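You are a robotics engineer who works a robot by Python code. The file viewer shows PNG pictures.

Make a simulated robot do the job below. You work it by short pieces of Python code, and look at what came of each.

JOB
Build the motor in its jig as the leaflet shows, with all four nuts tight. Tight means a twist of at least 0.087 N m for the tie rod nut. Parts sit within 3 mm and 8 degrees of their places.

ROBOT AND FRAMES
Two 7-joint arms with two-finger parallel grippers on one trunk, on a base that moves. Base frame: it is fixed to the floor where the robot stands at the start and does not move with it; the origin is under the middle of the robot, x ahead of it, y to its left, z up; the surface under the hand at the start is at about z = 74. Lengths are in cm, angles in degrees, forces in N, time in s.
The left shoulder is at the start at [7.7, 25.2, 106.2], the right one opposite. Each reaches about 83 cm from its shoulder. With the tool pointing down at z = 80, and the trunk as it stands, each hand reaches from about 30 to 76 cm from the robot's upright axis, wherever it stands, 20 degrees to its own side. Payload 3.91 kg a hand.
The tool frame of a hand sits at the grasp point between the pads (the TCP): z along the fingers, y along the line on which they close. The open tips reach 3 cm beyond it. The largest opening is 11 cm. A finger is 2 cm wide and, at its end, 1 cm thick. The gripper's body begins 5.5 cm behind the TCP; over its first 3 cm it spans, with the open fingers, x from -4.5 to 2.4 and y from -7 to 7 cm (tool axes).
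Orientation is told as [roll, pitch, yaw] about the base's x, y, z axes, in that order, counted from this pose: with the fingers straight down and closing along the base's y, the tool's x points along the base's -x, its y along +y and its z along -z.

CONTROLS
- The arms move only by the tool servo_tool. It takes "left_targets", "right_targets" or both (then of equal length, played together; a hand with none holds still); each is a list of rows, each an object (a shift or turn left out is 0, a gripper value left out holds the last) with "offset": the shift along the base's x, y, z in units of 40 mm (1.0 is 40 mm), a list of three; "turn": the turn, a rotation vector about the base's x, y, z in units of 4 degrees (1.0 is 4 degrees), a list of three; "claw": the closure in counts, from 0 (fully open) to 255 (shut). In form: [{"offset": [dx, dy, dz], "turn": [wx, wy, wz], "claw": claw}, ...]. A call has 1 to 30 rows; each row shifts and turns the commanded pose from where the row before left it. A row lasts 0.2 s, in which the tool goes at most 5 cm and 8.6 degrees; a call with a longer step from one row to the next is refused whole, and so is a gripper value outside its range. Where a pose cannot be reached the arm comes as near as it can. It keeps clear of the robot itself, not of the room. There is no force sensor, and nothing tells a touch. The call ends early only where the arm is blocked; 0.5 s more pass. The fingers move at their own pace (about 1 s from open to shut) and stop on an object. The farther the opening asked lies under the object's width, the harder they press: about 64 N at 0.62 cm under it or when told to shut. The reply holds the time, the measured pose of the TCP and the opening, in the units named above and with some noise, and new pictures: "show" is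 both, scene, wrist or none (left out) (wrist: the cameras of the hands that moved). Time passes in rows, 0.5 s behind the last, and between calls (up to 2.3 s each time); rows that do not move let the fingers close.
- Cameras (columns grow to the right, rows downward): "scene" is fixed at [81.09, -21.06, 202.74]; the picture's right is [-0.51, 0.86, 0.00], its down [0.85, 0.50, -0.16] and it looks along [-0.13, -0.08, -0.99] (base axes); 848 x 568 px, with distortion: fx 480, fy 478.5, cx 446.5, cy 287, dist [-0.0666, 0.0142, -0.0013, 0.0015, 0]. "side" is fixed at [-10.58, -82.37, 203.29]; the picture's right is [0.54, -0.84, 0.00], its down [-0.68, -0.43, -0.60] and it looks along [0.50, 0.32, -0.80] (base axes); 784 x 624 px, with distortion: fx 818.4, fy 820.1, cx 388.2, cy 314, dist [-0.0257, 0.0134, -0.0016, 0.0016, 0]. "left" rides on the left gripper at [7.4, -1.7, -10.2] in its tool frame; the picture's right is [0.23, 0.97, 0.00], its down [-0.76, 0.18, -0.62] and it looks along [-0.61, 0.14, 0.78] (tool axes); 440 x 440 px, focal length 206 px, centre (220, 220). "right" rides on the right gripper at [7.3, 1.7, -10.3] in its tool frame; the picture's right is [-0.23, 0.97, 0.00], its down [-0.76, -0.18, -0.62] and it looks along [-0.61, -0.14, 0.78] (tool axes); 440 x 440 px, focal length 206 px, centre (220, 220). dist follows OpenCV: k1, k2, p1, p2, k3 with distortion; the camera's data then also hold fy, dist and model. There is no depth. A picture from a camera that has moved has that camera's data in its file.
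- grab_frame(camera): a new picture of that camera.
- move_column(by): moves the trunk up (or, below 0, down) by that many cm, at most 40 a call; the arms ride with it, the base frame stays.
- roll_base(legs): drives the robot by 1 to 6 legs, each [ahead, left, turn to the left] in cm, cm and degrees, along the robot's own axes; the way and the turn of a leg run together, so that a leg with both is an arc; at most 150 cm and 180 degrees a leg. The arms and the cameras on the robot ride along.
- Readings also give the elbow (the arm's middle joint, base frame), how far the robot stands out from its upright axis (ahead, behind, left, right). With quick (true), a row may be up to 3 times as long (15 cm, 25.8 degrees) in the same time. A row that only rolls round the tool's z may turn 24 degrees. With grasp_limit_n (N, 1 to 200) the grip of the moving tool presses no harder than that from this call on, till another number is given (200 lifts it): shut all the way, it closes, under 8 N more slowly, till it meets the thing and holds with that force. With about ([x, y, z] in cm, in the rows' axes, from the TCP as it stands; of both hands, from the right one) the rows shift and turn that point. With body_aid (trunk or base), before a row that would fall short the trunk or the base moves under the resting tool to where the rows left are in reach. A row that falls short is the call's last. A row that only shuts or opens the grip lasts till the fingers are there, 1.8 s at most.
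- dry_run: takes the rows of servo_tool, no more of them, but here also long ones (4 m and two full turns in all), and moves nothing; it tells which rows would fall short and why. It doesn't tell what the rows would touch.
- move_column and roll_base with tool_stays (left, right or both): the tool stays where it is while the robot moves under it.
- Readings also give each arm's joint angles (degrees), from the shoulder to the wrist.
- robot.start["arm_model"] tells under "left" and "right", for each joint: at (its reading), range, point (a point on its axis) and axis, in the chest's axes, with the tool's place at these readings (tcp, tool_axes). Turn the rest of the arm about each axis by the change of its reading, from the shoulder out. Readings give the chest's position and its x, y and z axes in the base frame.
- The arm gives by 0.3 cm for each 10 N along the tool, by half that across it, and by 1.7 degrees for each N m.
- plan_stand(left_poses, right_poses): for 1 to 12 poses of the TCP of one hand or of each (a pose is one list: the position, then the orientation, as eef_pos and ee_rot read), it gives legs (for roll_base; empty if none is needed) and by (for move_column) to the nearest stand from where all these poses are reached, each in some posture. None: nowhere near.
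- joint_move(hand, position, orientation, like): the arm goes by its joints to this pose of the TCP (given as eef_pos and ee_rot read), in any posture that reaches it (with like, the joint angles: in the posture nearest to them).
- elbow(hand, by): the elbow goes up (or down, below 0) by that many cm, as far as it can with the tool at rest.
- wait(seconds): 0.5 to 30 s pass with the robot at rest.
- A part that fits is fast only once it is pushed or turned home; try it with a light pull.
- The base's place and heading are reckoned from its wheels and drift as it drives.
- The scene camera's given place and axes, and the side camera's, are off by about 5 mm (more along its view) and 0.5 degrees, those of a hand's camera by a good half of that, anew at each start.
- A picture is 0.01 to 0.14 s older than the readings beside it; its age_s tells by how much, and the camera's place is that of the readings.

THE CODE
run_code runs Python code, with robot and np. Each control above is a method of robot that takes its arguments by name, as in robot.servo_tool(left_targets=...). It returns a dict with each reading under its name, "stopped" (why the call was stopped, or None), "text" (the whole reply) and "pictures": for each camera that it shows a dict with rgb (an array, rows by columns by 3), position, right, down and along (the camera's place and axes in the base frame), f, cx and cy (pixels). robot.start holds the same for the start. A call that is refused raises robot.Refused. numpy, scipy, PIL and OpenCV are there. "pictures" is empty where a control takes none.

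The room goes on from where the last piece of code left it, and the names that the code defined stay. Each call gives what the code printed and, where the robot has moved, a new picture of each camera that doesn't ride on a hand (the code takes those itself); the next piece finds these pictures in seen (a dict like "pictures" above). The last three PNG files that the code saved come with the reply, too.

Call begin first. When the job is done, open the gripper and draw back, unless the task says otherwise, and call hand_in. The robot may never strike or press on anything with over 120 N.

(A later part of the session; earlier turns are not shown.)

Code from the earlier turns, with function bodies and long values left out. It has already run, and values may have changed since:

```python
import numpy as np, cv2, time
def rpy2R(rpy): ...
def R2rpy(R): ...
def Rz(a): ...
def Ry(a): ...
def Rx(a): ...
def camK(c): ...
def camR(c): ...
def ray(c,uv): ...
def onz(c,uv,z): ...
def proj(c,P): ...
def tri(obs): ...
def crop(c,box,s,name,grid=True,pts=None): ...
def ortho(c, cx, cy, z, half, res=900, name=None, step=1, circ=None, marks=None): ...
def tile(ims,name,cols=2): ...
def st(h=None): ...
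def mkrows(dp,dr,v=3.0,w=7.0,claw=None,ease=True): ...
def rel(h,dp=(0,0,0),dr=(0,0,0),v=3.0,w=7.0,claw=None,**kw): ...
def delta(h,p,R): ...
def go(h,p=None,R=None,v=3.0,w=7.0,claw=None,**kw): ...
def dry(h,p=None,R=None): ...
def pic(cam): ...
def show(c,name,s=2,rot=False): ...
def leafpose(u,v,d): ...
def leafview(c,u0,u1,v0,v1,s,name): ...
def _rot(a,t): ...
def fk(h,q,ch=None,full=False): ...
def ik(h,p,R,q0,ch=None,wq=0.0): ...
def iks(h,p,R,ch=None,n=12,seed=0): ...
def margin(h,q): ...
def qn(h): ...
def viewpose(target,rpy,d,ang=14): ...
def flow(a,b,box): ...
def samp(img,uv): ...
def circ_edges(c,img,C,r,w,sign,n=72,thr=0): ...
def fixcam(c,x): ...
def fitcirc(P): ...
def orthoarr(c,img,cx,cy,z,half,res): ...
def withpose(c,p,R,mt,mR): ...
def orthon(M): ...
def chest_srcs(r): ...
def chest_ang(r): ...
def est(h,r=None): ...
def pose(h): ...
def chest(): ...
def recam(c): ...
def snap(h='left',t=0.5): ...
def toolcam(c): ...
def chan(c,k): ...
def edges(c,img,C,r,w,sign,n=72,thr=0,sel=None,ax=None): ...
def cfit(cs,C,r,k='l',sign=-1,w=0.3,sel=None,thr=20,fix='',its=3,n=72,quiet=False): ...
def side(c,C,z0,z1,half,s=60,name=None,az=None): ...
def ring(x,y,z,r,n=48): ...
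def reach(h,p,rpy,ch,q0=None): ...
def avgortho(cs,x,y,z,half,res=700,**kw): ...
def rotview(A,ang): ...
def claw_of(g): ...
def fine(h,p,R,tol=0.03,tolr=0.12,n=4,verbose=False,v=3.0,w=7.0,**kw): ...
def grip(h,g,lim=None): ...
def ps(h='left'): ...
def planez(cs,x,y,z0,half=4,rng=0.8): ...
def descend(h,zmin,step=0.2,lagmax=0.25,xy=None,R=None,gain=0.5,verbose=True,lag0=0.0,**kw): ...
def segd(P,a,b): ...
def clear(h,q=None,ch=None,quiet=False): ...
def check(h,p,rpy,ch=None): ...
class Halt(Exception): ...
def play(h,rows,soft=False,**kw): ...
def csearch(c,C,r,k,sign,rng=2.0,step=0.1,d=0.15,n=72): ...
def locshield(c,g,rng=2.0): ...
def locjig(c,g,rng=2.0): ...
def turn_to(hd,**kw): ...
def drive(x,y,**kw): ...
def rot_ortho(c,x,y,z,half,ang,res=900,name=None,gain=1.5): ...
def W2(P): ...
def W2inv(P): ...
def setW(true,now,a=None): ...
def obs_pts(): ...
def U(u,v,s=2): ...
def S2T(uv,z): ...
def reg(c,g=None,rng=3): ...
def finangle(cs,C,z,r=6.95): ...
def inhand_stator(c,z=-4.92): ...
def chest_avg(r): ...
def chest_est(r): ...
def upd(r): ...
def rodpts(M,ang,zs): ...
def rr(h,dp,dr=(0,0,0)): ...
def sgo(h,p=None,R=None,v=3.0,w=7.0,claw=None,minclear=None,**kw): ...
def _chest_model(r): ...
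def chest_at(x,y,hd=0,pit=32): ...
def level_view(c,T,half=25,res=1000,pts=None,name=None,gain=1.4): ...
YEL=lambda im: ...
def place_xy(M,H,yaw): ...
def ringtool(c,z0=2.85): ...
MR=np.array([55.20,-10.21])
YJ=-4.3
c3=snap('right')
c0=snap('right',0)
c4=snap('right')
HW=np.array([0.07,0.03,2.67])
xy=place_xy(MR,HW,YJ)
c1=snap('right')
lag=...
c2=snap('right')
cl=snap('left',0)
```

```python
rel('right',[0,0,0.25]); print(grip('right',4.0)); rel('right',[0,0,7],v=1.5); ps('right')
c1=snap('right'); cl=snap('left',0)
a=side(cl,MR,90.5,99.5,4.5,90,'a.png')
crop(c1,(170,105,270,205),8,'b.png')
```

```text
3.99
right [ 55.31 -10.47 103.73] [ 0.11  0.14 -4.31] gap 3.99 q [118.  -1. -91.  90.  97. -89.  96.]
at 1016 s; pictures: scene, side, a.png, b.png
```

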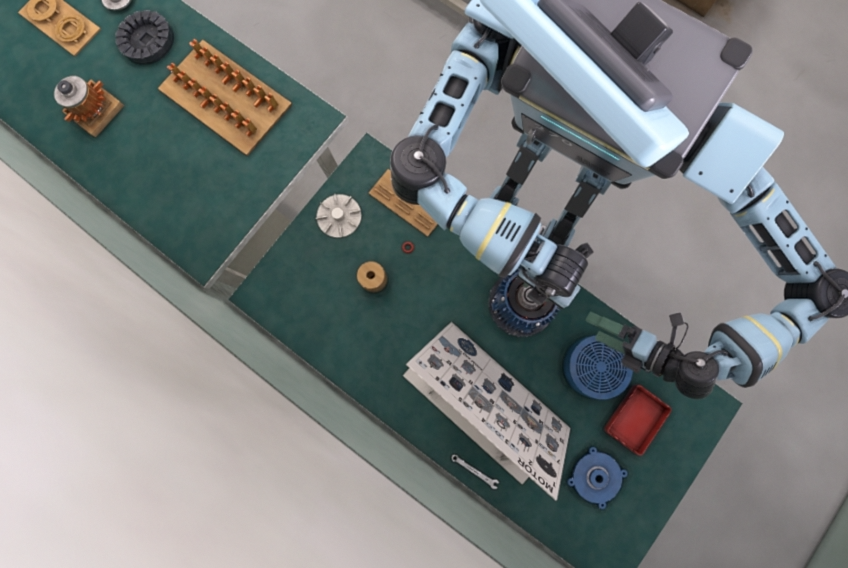

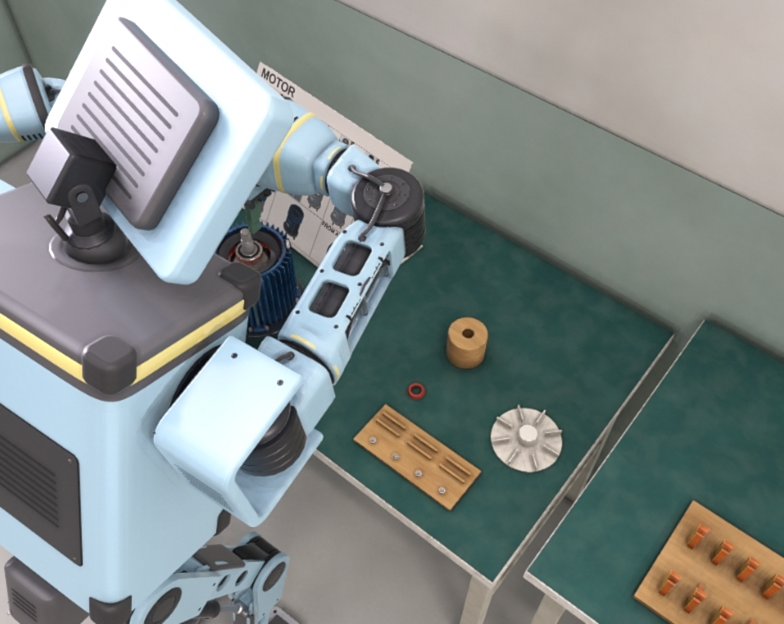

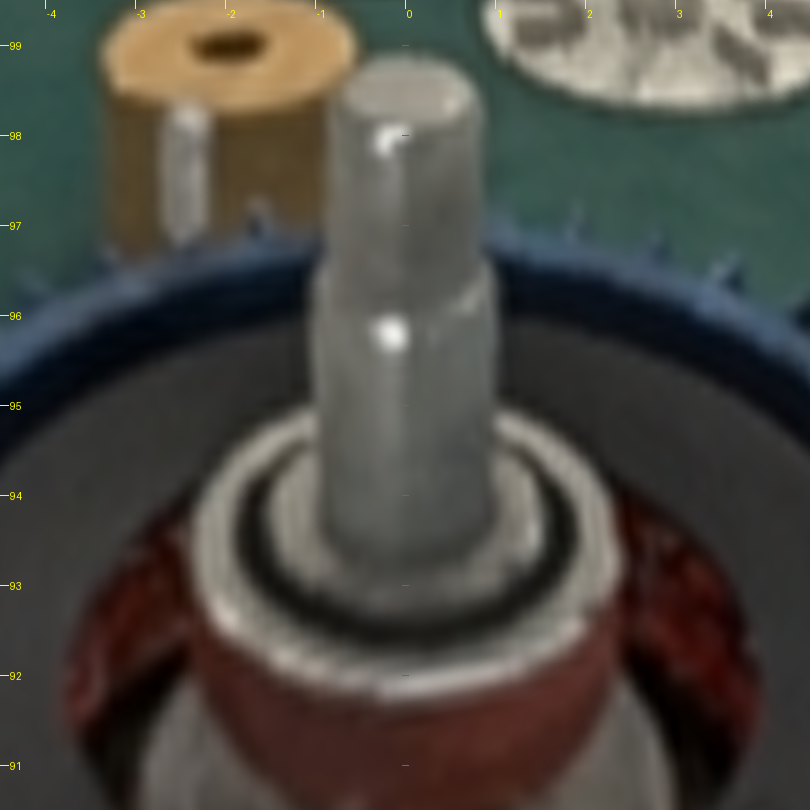

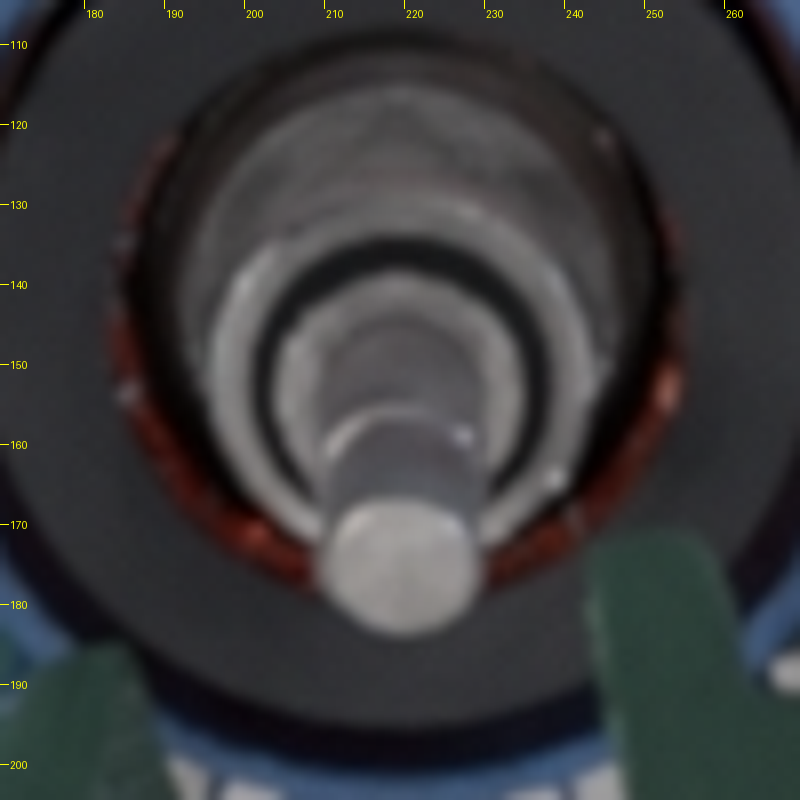

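```python
setW([56.69,-11.25],MR,1.7)
TS=W2([86,28.5]); print(TS)
sgo('left',[56,14,104],[0,0,0],minclear=3); ps('left')
for (bx,by,hd,pit) in [(16,0,1.6,32),(17,2,1.6,32),(17,2,1.6,21)]:
    ch=chest_at(bx,by,hd,pit); print('--',bx,by,hd,pit)
    for yaw in (0,-60,-90): check('left',[*TS,79],[0,0,yaw],ch)
    check('left',[*MR,104],[0,0,-4],ch)
```

```text
map: turn 1.70 shift at jig [-1.49  1.04]
[83.32 30.39]
left [ 56.1   13.99 104.09] [-0.31  0.04  0.17] gap 10.97 q [  98.   66.  -66.  118.  -89.  102. -131.]
-- 16 0 1.6 32
[83.32 30.39 79.  ] [0, 0, 0] [ 110.   24.  -79.   44. -102.   86. -162.] err 0.00   clear [(5.4, 'body', 'leaflet'), (8.7, 'fore', 'leaflet'), (8.9, 'wrist', 'leaflet')]
[83.32 30.39 79.  ] [0, 0, -60] [ 141.   26. -143.   87.  -90.   44. -171.] err 12.65   clear [(4.0, 'body', 'cover'), (6.9, 'body', 'leaflet'), (7.7, 'wrist', 'cover')]
[83.32 30.39 79.  ] [0, 0, -90] [ 141.   28. -146.   97. -117.   36. -171.] err 17.99   clear [(1.7, 'body', 'cover'), (3.8, 'wrist', 'cover'), (5.7, 'fore', 'cover')]
[ 55.2  -10.21 104.  ] [0, 0, -4] [135.  -6. -75.  86. -78. 104. -90.] err 0.00   clear [(9.9, 'body', 'mshaft'), (12.5, 'wrist', 'mshaft'), (13.1, 'body', 'motor')]
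-- 17 2 1.6 32
[83.32 30.39 79.  ] [0, 0, 0] [ 109.   25.  -79.   50. -103.   87. -157.] err 0.00   clear [(5.4, 'body', 'leaflet'), (8.7, 'fore', 'leaflet'), (8.9, 'wrist', 'leaflet')]
[83.32 30.39 79.  ] [0, 0, -60] [ 140.   27. -138.   88.  -90.   48. -171.] err 11.73   clear [(4.7, 'body', 'cover'), (6.9, 'body', 'leaflet'), (7.8, 'wrist', 'leaflet')]
[83.32 30.39 79.  ] [0, 0, -90] [ 142.   26. -146.   98. -115.   37. -171.] err 17.12   clear [(2.2, 'body', 'cover'), (4.5, 'wrist', 'cover'), (6.4, 'fore', 'cover')]
[ 55.2  -10.21 104.  ] [0, 0, -4] [136. -10. -75.  84. -78. 104. -89.] err 0.00   clear [(9.9, 'body', 'mshaft'), (12.5, 'wrist', 'mshaft'), (13.1, 'body', 'motor')]
-- 17 2 1.6 21
[83.32 30.39 79.  ] [0, 0, 0] [  93.   11.  -94.   20.  -90.   69. -171.] err 1.74   clear [(5.3, 'body', 'leaflet'), (9.0, 'wrist', 'leaflet'), (9.1, 'fore', 'leaflet')]
[83.32 30.39 79.  ] [0, 0, -60] [ 116.   19. -146.   74.  -92.   34. -171.] err 12.31   clear [(4.6, 'body', 'cover'), (8.7, 'body', 'leaflet'), (8.7, 'wrist', 'cover')]
[83.32 30.39 79.  ] [0, 0, -90] [ 114.   23. -146.   81. -123.   27. -171.] err 16.58   clear [(3.3, 'body', 'cover'), (6.2, 'wrist', 'cover'), (8.2, 'fore', 'cover')]
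[ 55.2  -10.21 104.  ] [0, 0, -4] [110.  -8. -82.  86. -91.  98. -92.] err 0.00   clear [(9.9, 'body', 'mshaft'), (12.5, 'wrist', 'mshaft'), (13.1, 'body', 'motor')]
at 1018 s; pictures: scene, side
```

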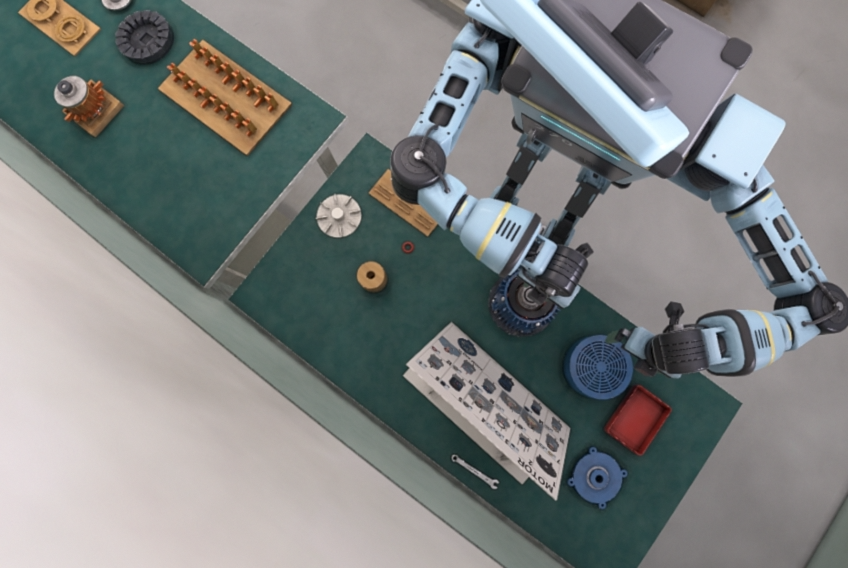

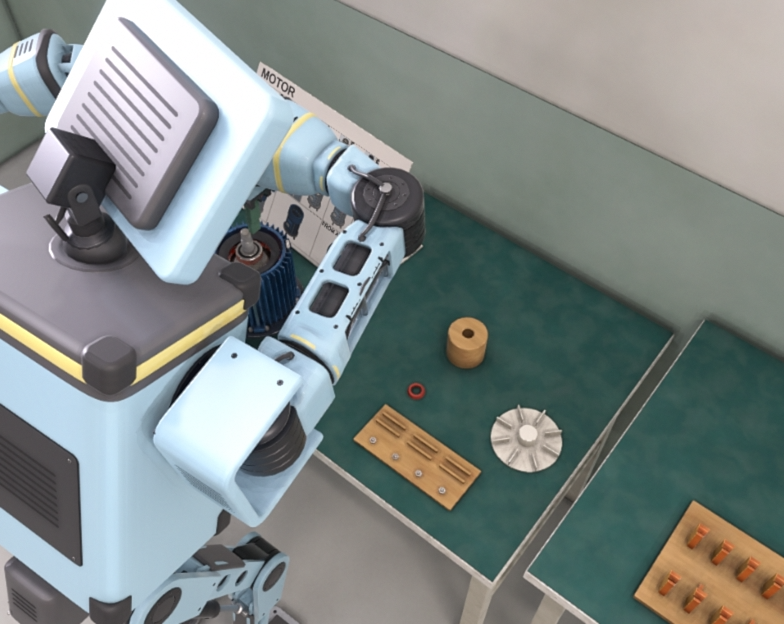

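```python
sgo('right',[56,-30,106],[0,0,0],minclear=3)
sgo('right',[56,-50,104],[0,0,0],minclear=3)
sgo('left',[54,-8,107],[0,0,0],minclear=3)
r=upd(robot.move_column(by=-12,tool_stays='both')); ps('right'); ps('left')
drive(16.5,0.5); ps('right'); ps('left')
sgo('left',[57,-8,106],[0,0,0],minclear=3)
c1=snap('left'); show(c1,'a.png')
C=csearch(c1,[*MR,93.55],6.4,'b',-1,3.0); print(C)
a=cfit([c1],C,6.4,'b',-1,0.3,fix='zr')
```

```text
right [ 56.   -49.91 104.1 ] [0.19 0.17 0.26] gap 3.99 q [ 138.   65.  -78.  121.  111. -109.   62.]
left [ 53.91  -7.97 107.14] [ 0.11 -0.22 -0.15] gap 10.97 q [132.  30. -65. 115. -68. 112. -90.]
base [16.59, 0.53, 1.6]
right [ 57.12 -29.11 103.99] [0.25 0.22 0.13] gap 3.99 q [ 138.   65.  -78.  121.  111. -109.   62.]
left [ 55.1   12.88 107.07] [ 0.11 -0.18 -0.17] gap 10.97 q [132.  30. -65. 115. -68. 112. -90.]
[55.2  -9.91 93.55]
circle [55.202, -9.966, 93.55, 6.4] n 70 med 0.047 inl 0.56
at 1031 s; pictures: scene, side, a.png
```

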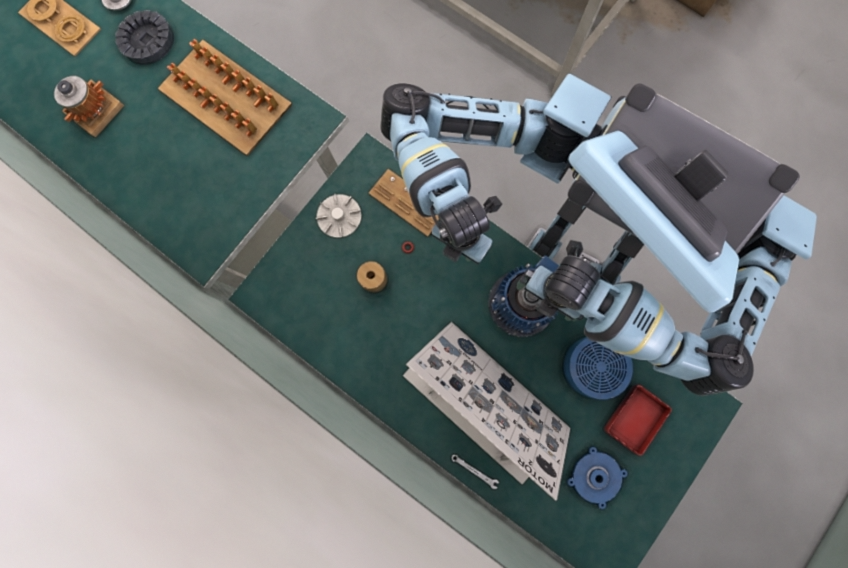

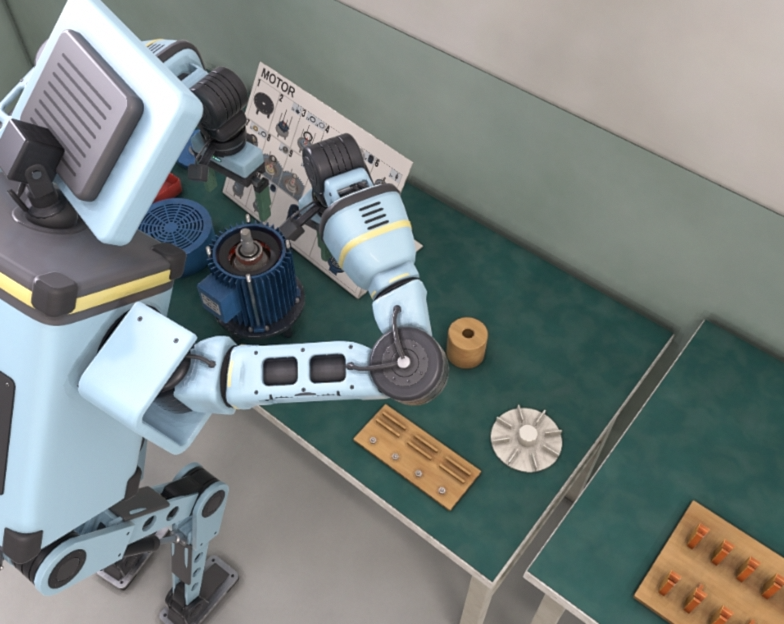

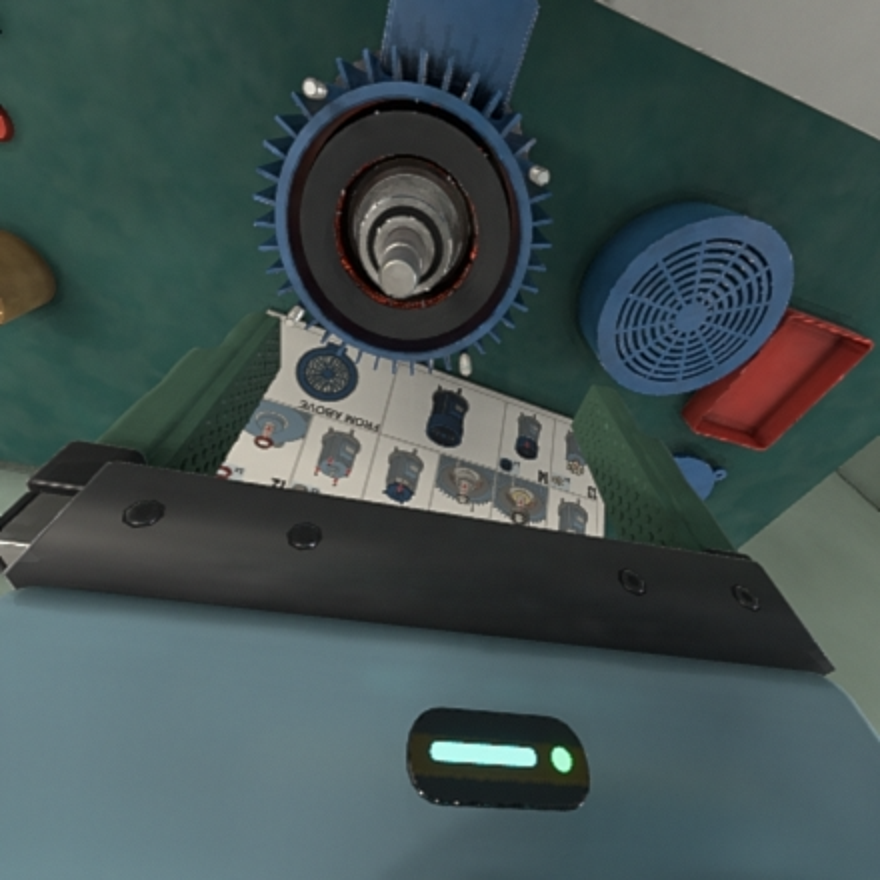

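```python
MR=a[:2].copy()
sgo('right',[56,-38,104],[0,0,0],minclear=3)
VRD=[]
for yaw in (-4,86,176):
    d=rpy2R([0,0,yaw])[:2,0]
    sgo('left',[*(MR-3.0*d),103.5],[0,0,yaw],claw=claw_of(11)); VRD.append(snap('left'))
sgo('left',[*MR,104],[0,0,86])
s=cfit(VRD,[*MR,93.55],6.4,'b',-1,0.3)
b=cfit(VRD,[*MR,93.65],1.903,'r',1,0.2)
ims=[]
for k in range(4):
    P=rodpts(MR,40.7,[95.2])[k]
    for c in VRD: ims.append(ortho(c,P[0],P[1],95.2,1.2,300,step=0.5,marks=[P[:2]]))
tile(ims,'a.png',3)
```

```text
circle [55.263, -9.963, 93.448, 6.486] n 213 med 0.022 inl 0.93
circle [55.253, -9.952, 93.574, 1.956] n 193 med 0.023 inl 0.92
at 1045 s; pictures: scene, side, a.png
```

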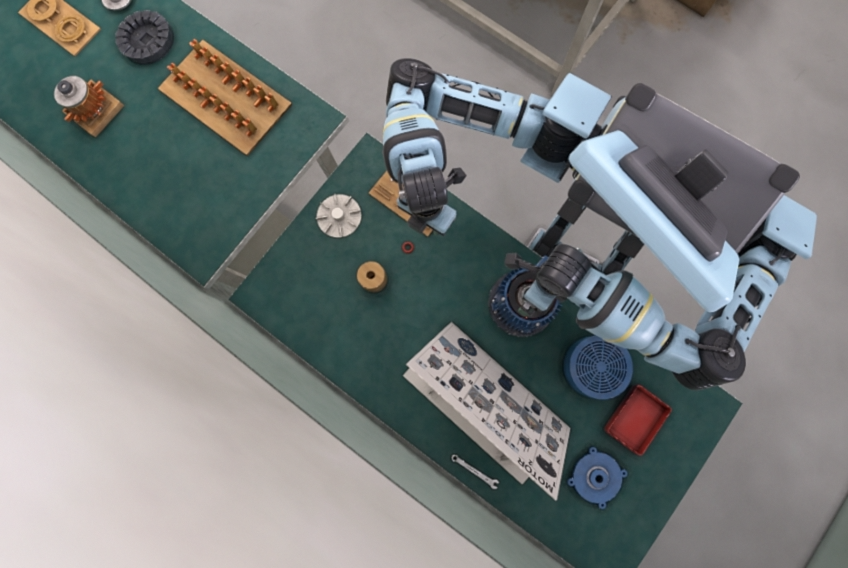

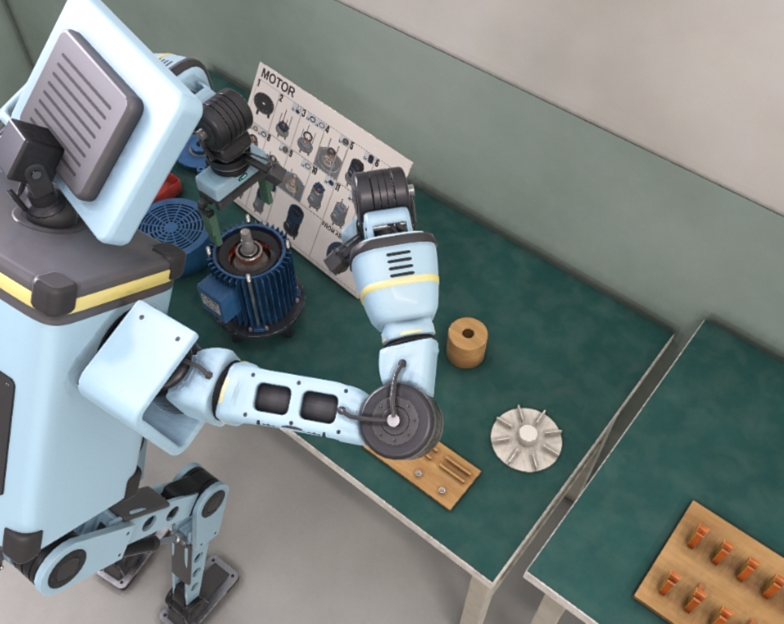

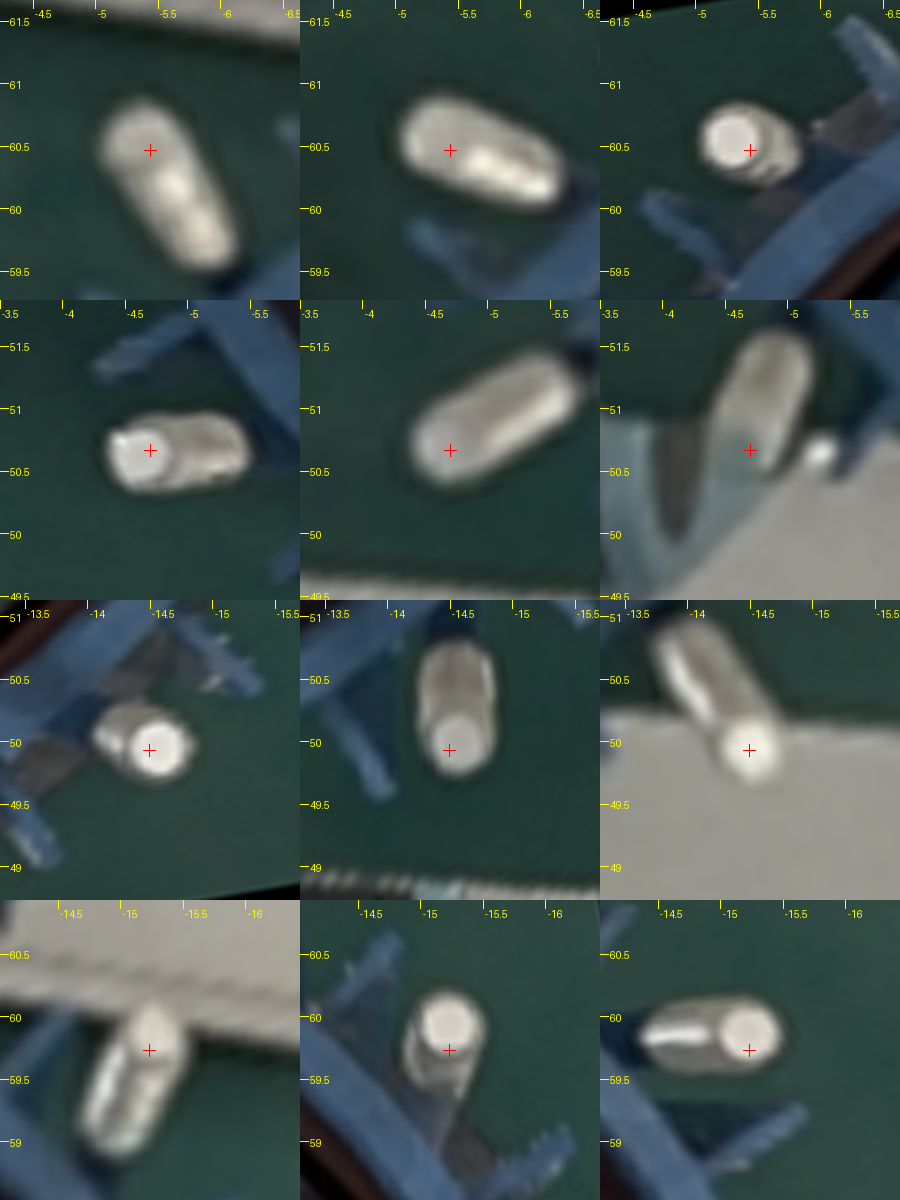

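```python
MR=np.array([55.26,-9.95]); RA=41.05; setW([56.69,-11.25],MR,RA-39.0); TS=W2([86,28.5]); print(TS)
sgo('left',[60,20,102],[0,0,40],minclear=3)
sgo('left',[78,32,92],[0,0,30],minclear=3)
sgo('left',[83,31.5,87],[0,0,30],minclear=3)
c1=snap('left'); ps('left'); show(c1,'a.png')
ortho(c1,*TS,75.5,10,900,'b.png')
```

```text
map: turn 2.05 shift at jig [-1.43  1.3 ]
[83.13 30.82]
left [82.88 31.54 87.1 ] [ 0.03 -0.23 30.19] gap 10.97 q [ 120.   29.  -87.   53.  -93.   91. -128.]
at 1052 s; pictures: scene, side, a.png, b.png
```

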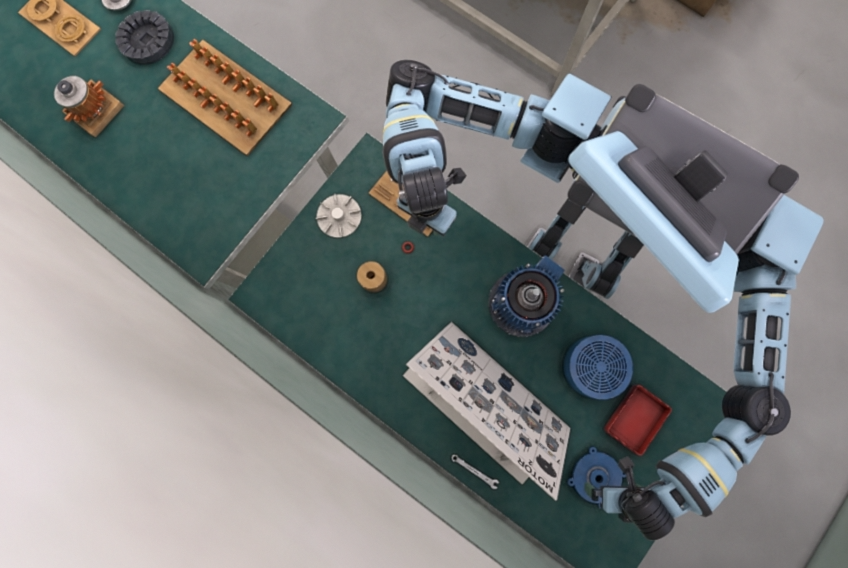

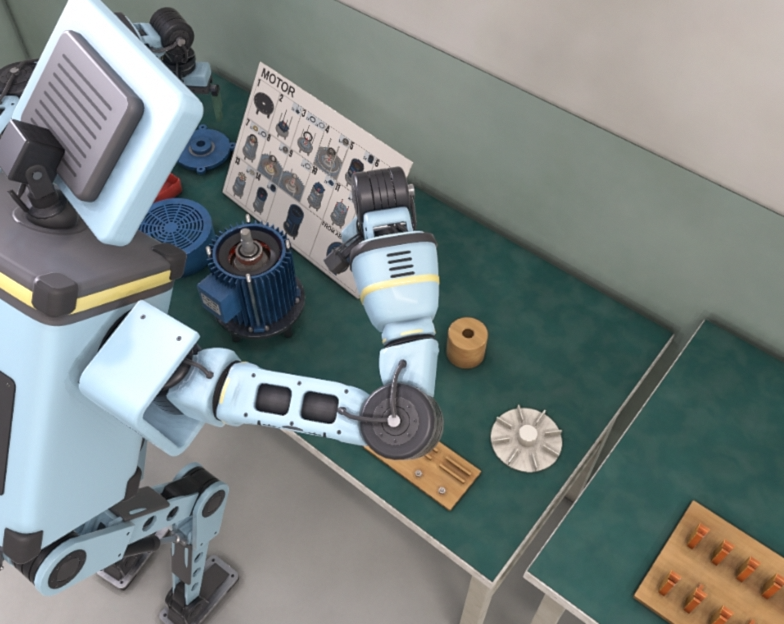

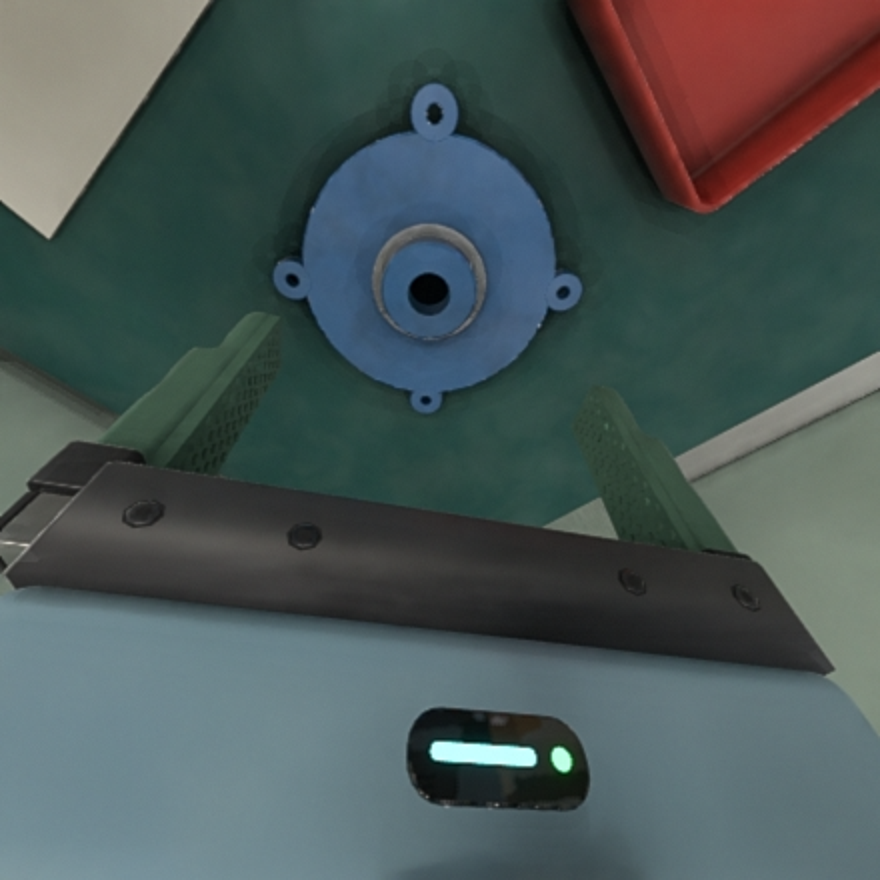

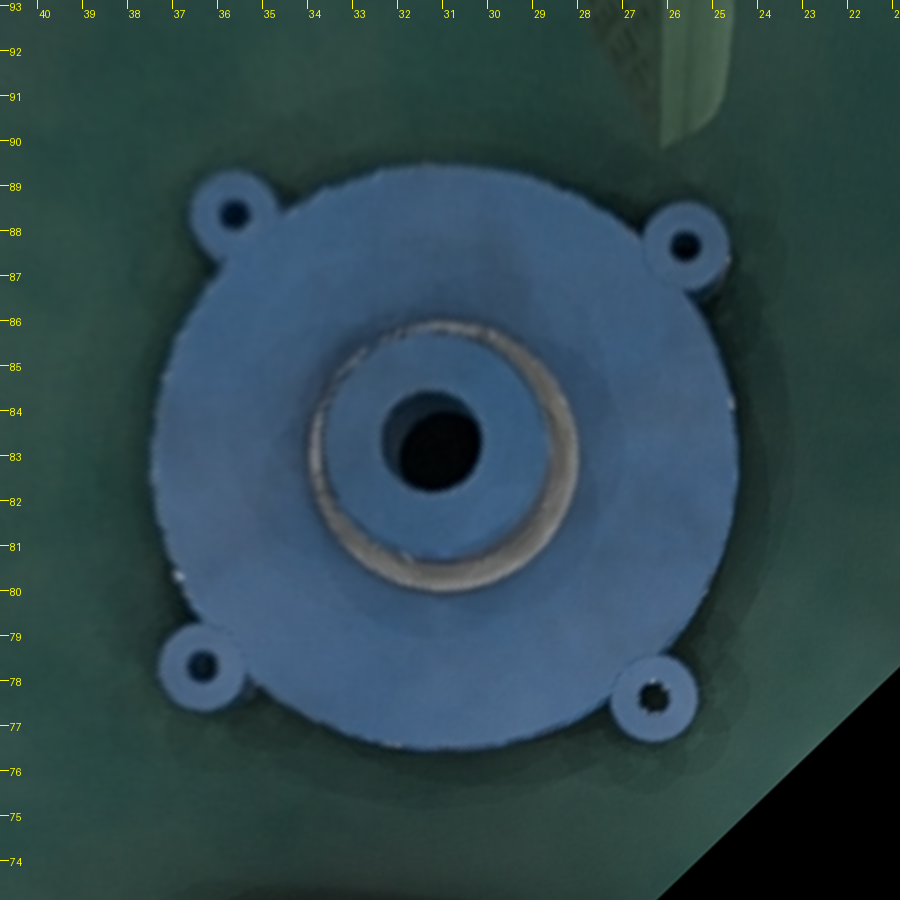

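```python
VT2=[c1]
sgo('left',[85,36,83],[0,0,75],minclear=3); VT2.append(snap('left')); ps('left')
sgo('left',[80,34,84],[0,0,170],minclear=2.5); VT2.append(snap('left')); ps('left')
tile([show(c,None) for c in VT2[1:]],'a.png')
d=cfit(VT2,[83,31,75.5],6.5,'b',-1,0.3,sel=(90,180))
h=cfit(VT2,[83,31,76.3],1.1,'b',1,0.25,sel=(0,80))
EH=[]
for p in [(88.3,35.6),(78.35,36.3),(77.6,26.3),(87.65,25.6)]:
    EH.append(cfit(VT2,[*p,75.7],0.36,'b',1,0.2,thr=15))
EH=np.array(EH); print(EH[:,:2].mean(0), np.linalg.norm(EH[:,:2]-EH[:,:2].mean(0),axis=1), np.degrees(np.arctan2(*(EH[:,:2]-EH[:,:2].mean(0))[:,::-1].T))%90)
side(VT2[1],d,72,81,9,55,'b.png')
```

```text
left [84.94 36.   82.76] [-0.26  0.12 74.87] gap 10.97 q [116.  25. -86.  35. -94.  86. -96.]
left [80.03 34.13 84.11] [ -0.06  -0.06 169.88] gap 10.97 q [115.  37. -84.  63. -96.  90.  14.]
circle [82.892, 30.843, 75.769, 6.431] n 96 med 0.016 inl 0.88
circle [82.91, 30.846, 77.091, 1.054] n 96 med 0.008 inl 0.94
circle [88.182, 35.437, 75.861, 0.326] n 216 med 0.012 inl 1.00
circle [78.296, 36.151, 75.819, 0.337] n 216 med 0.009 inl 1.00
circle [77.626, 26.268, 75.864, 0.33] n 183 med 0.009 inl 0.97
circle [87.498, 25.583, 75.885, 0.336] n 144 med 0.015 inl 0.98
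[82.9  30.86] [6.99 7.01 6.99 7.  ] [40.91 41.03 41.04 41.06]
at 1058 s; pictures: scene, side, a.png, b.png
```

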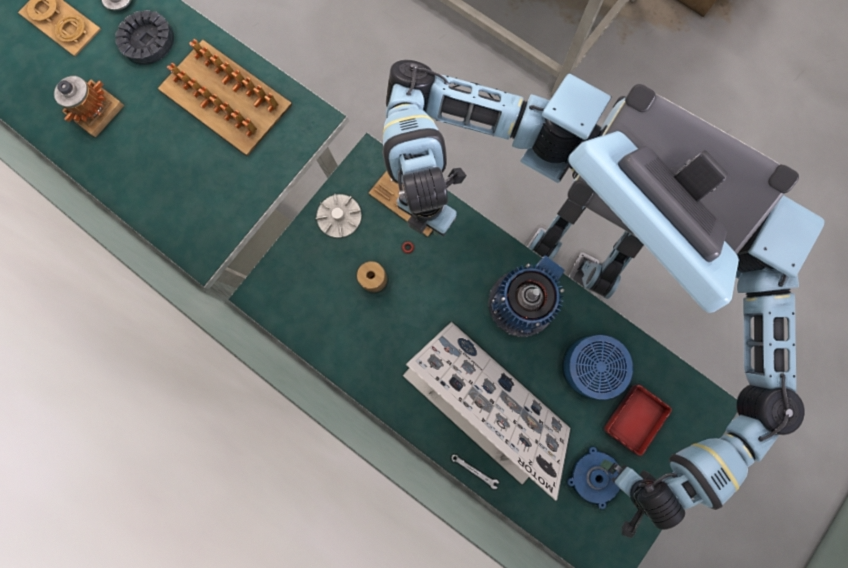

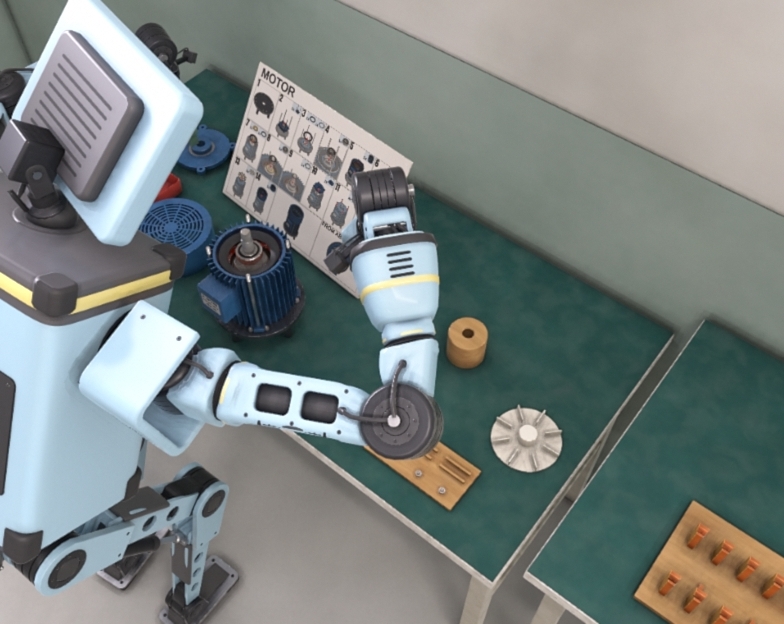

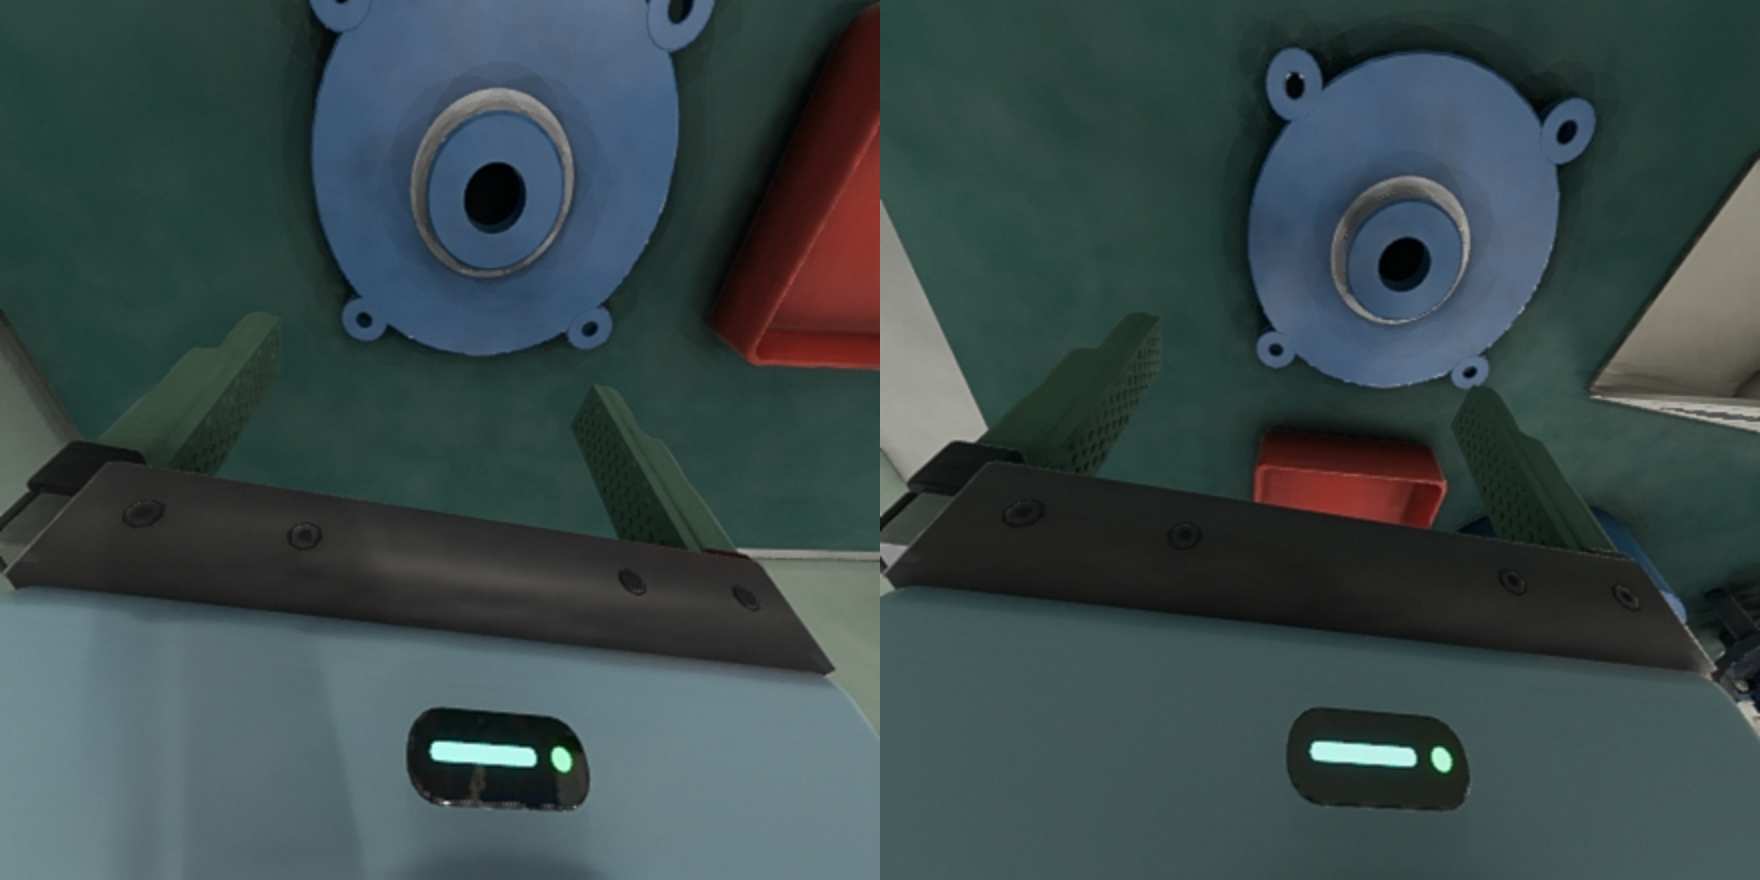

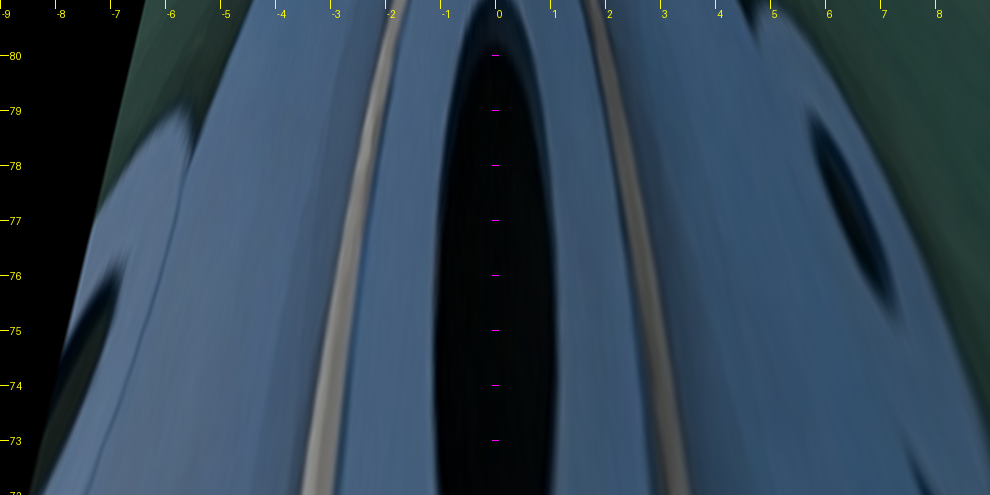

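```python
TS=np.array([82.9,30.86])
print('silver outer far'); s1=cfit(VT2,[*TS,76.2],2.9,'r-b',-1,0.35,sel=(100,180),fix='xy')
print('silver outer near'); s2=cfit(VT2,[*TS,75.9],2.9,'r-b',-1,0.35,sel=(0,80),fix='xy')
print('blue boss far'); s3=cfit(VT2,[*TS,77.0],2.35,'r-b',1,0.3,sel=(100,180),fix='xy')
print('blue boss near'); s4=cfit(VT2,[*TS,76.5],2.35,'r-b',1,0.3,sel=(0,80),fix='xy')
sgo('left',[80,39,82],[0,0,150],minclear=2.5)
sgo('left',[78,37,81],[-25,0,150],minclear=2.5) if False else None
c=snap('left'); VT2.append(c)
sgo('left',[79,36,81],[0,0,130],minclear=2.5); c=snap('left'); VT2.append(c); ps('left')
uv=proj(c,[*TS,76.5]); crop(c,(uv[0]-60,uv[1]-60,uv[0]+60,uv[1]+60),8,'a.png')
c=VT2[-2]; uv=proj(c,[*TS,76.5]); crop(c,(uv[0]-60,uv[1]-60,uv[0]+60,uv[1]+60),8,'b.png')
```

```text
silver outer far
circle [82.9, 30.86, 76.395, 2.812] n 96 med 0.028 inl 0.77
silver outer near
circle [82.9, 30.86, 75.918, 2.953] n 96 med 0.015 inl 0.96
blue boss far
circle [82.9, 30.86, 76.749, 2.38] n 96 med 0.020 inl 0.96
blue boss near
circle [82.9, 30.86, 76.906, 2.388] n 96 med 0.015 inl 0.96
left [78.95 36.03 80.94] [  0.01   0.24 129.82] gap 10.97 q [113.  40. -86.  65. -95.  85. -27.]
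at 1061 s; pictures: scene, side, a.png, b.png
```

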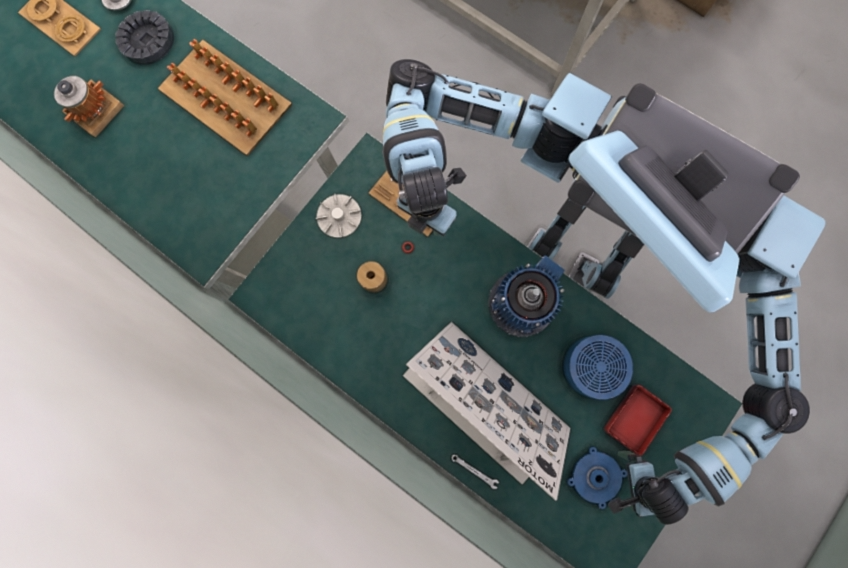

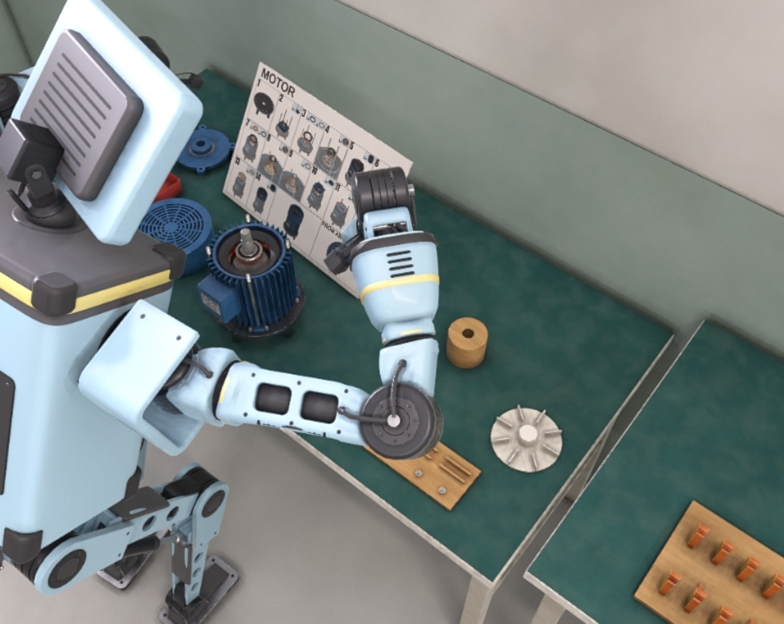

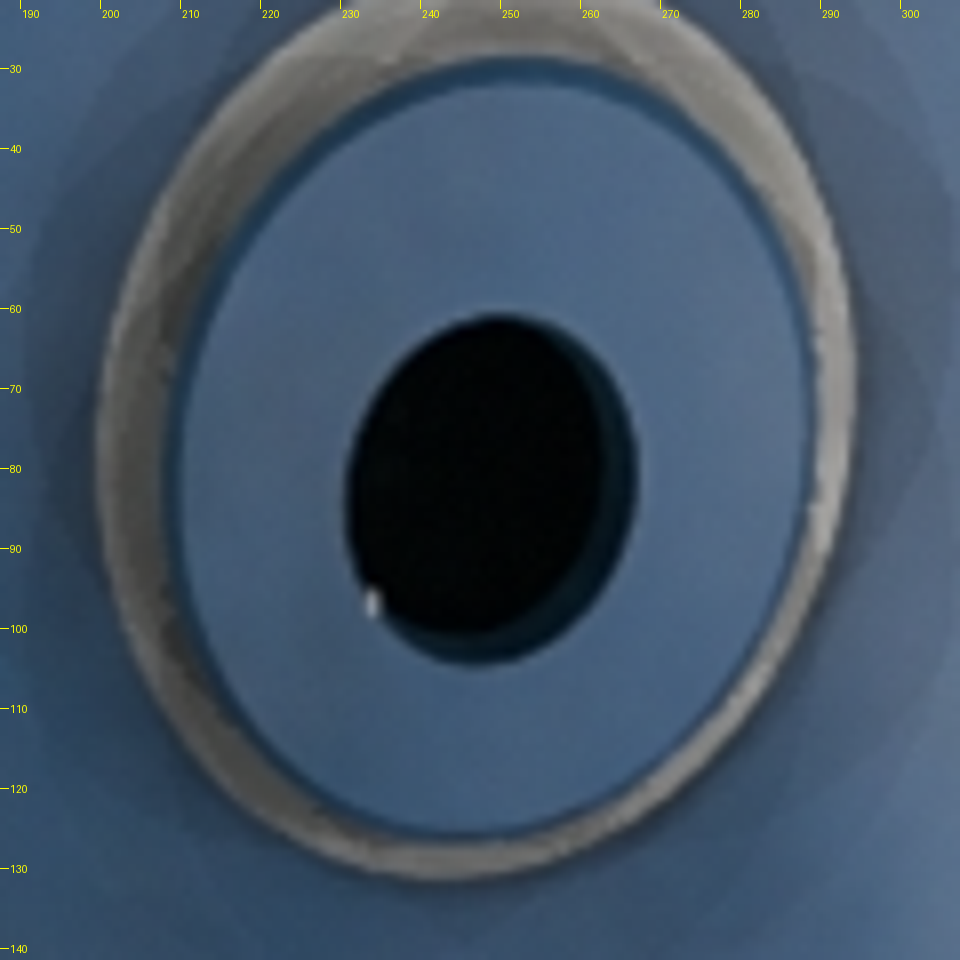

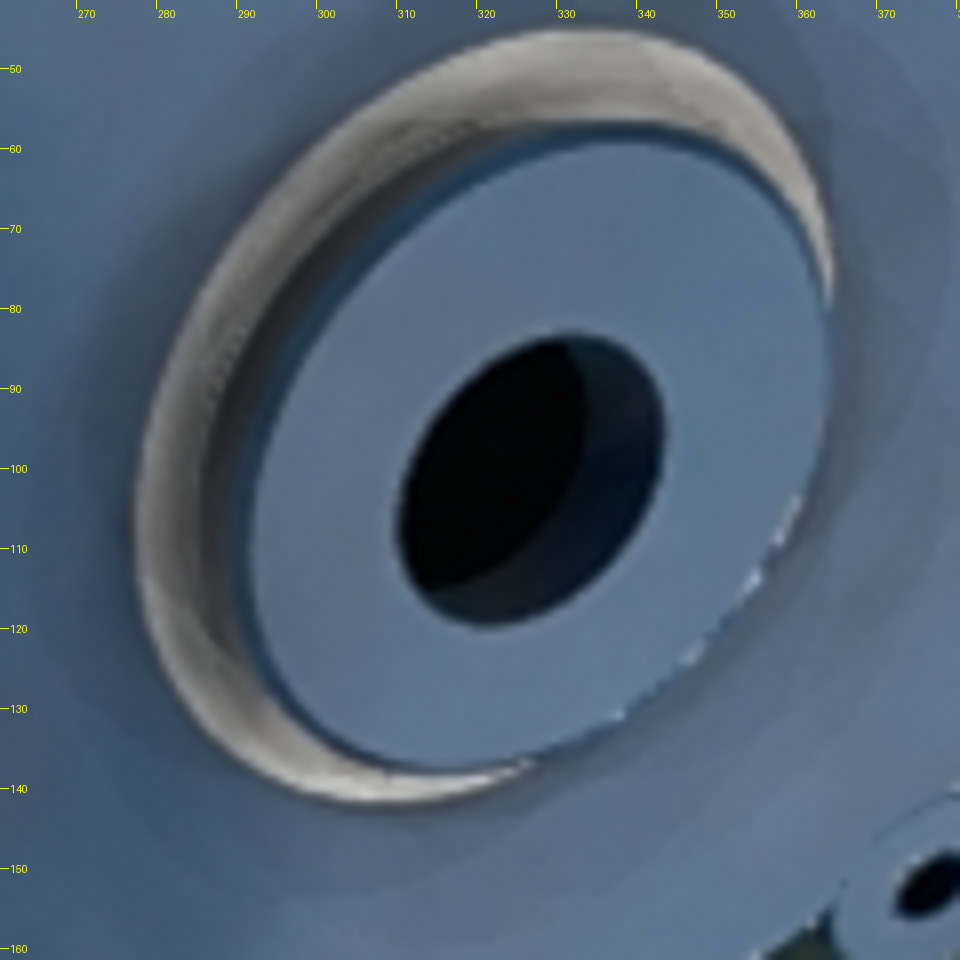

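```python
rel('left',[1,0,2])
sgo('left',[*TS,82],[0,0,176],minclear=2.5,claw=claw_of(5.3)); fine('left',[*TS,80.6],[0,0,176]); ps('left')
c=snap('left'); cfit([c],[*TS,77.09],1.054,'b',1,0.25,sel=(0,80),fix='zr')
z,lag=descend('left',78.6,0.15,0.17,xy=TS,R=[0,0,176]); ps('left')
c=snap('left'); show(c,'a.png')
```

```text
left [82.94 30.81 80.55] [ -0.3   -0.12 175.57] gap 5.29 q [113.  27. -85.  50. -97.  86.  17.]
circle [82.895, 30.889, 77.09, 1.054] n 32 med 0.006 inl 1.00
80.46(0.06|82.94,30.82) 80.28(0.03|82.83,30.98) 80.14(0.04|82.84,30.82) 80.01(0.06|82.95,30.80) 79.86(0.06|82.93,30.91) 79.73(0.08|82.88,30.79) 79.51(0.02|82.84,30.85) 79.40(0.05|82.91,30.88) 79.28(0.08|82.90,30.83) 79.15(0.11|82.89,30.87) 78.93(0.04|82.90,30.88) 78.78(0.03|82.87,30.94) 78.82(0.22|82.90,30.92)
left [82.9  30.92 78.82] [ -0.18   0.16 175.8 ] gap 5.29 q [112.  27. -85.  50. -97.  84.  17.]
at 1075 s; pictures: scene, side, a.png
```

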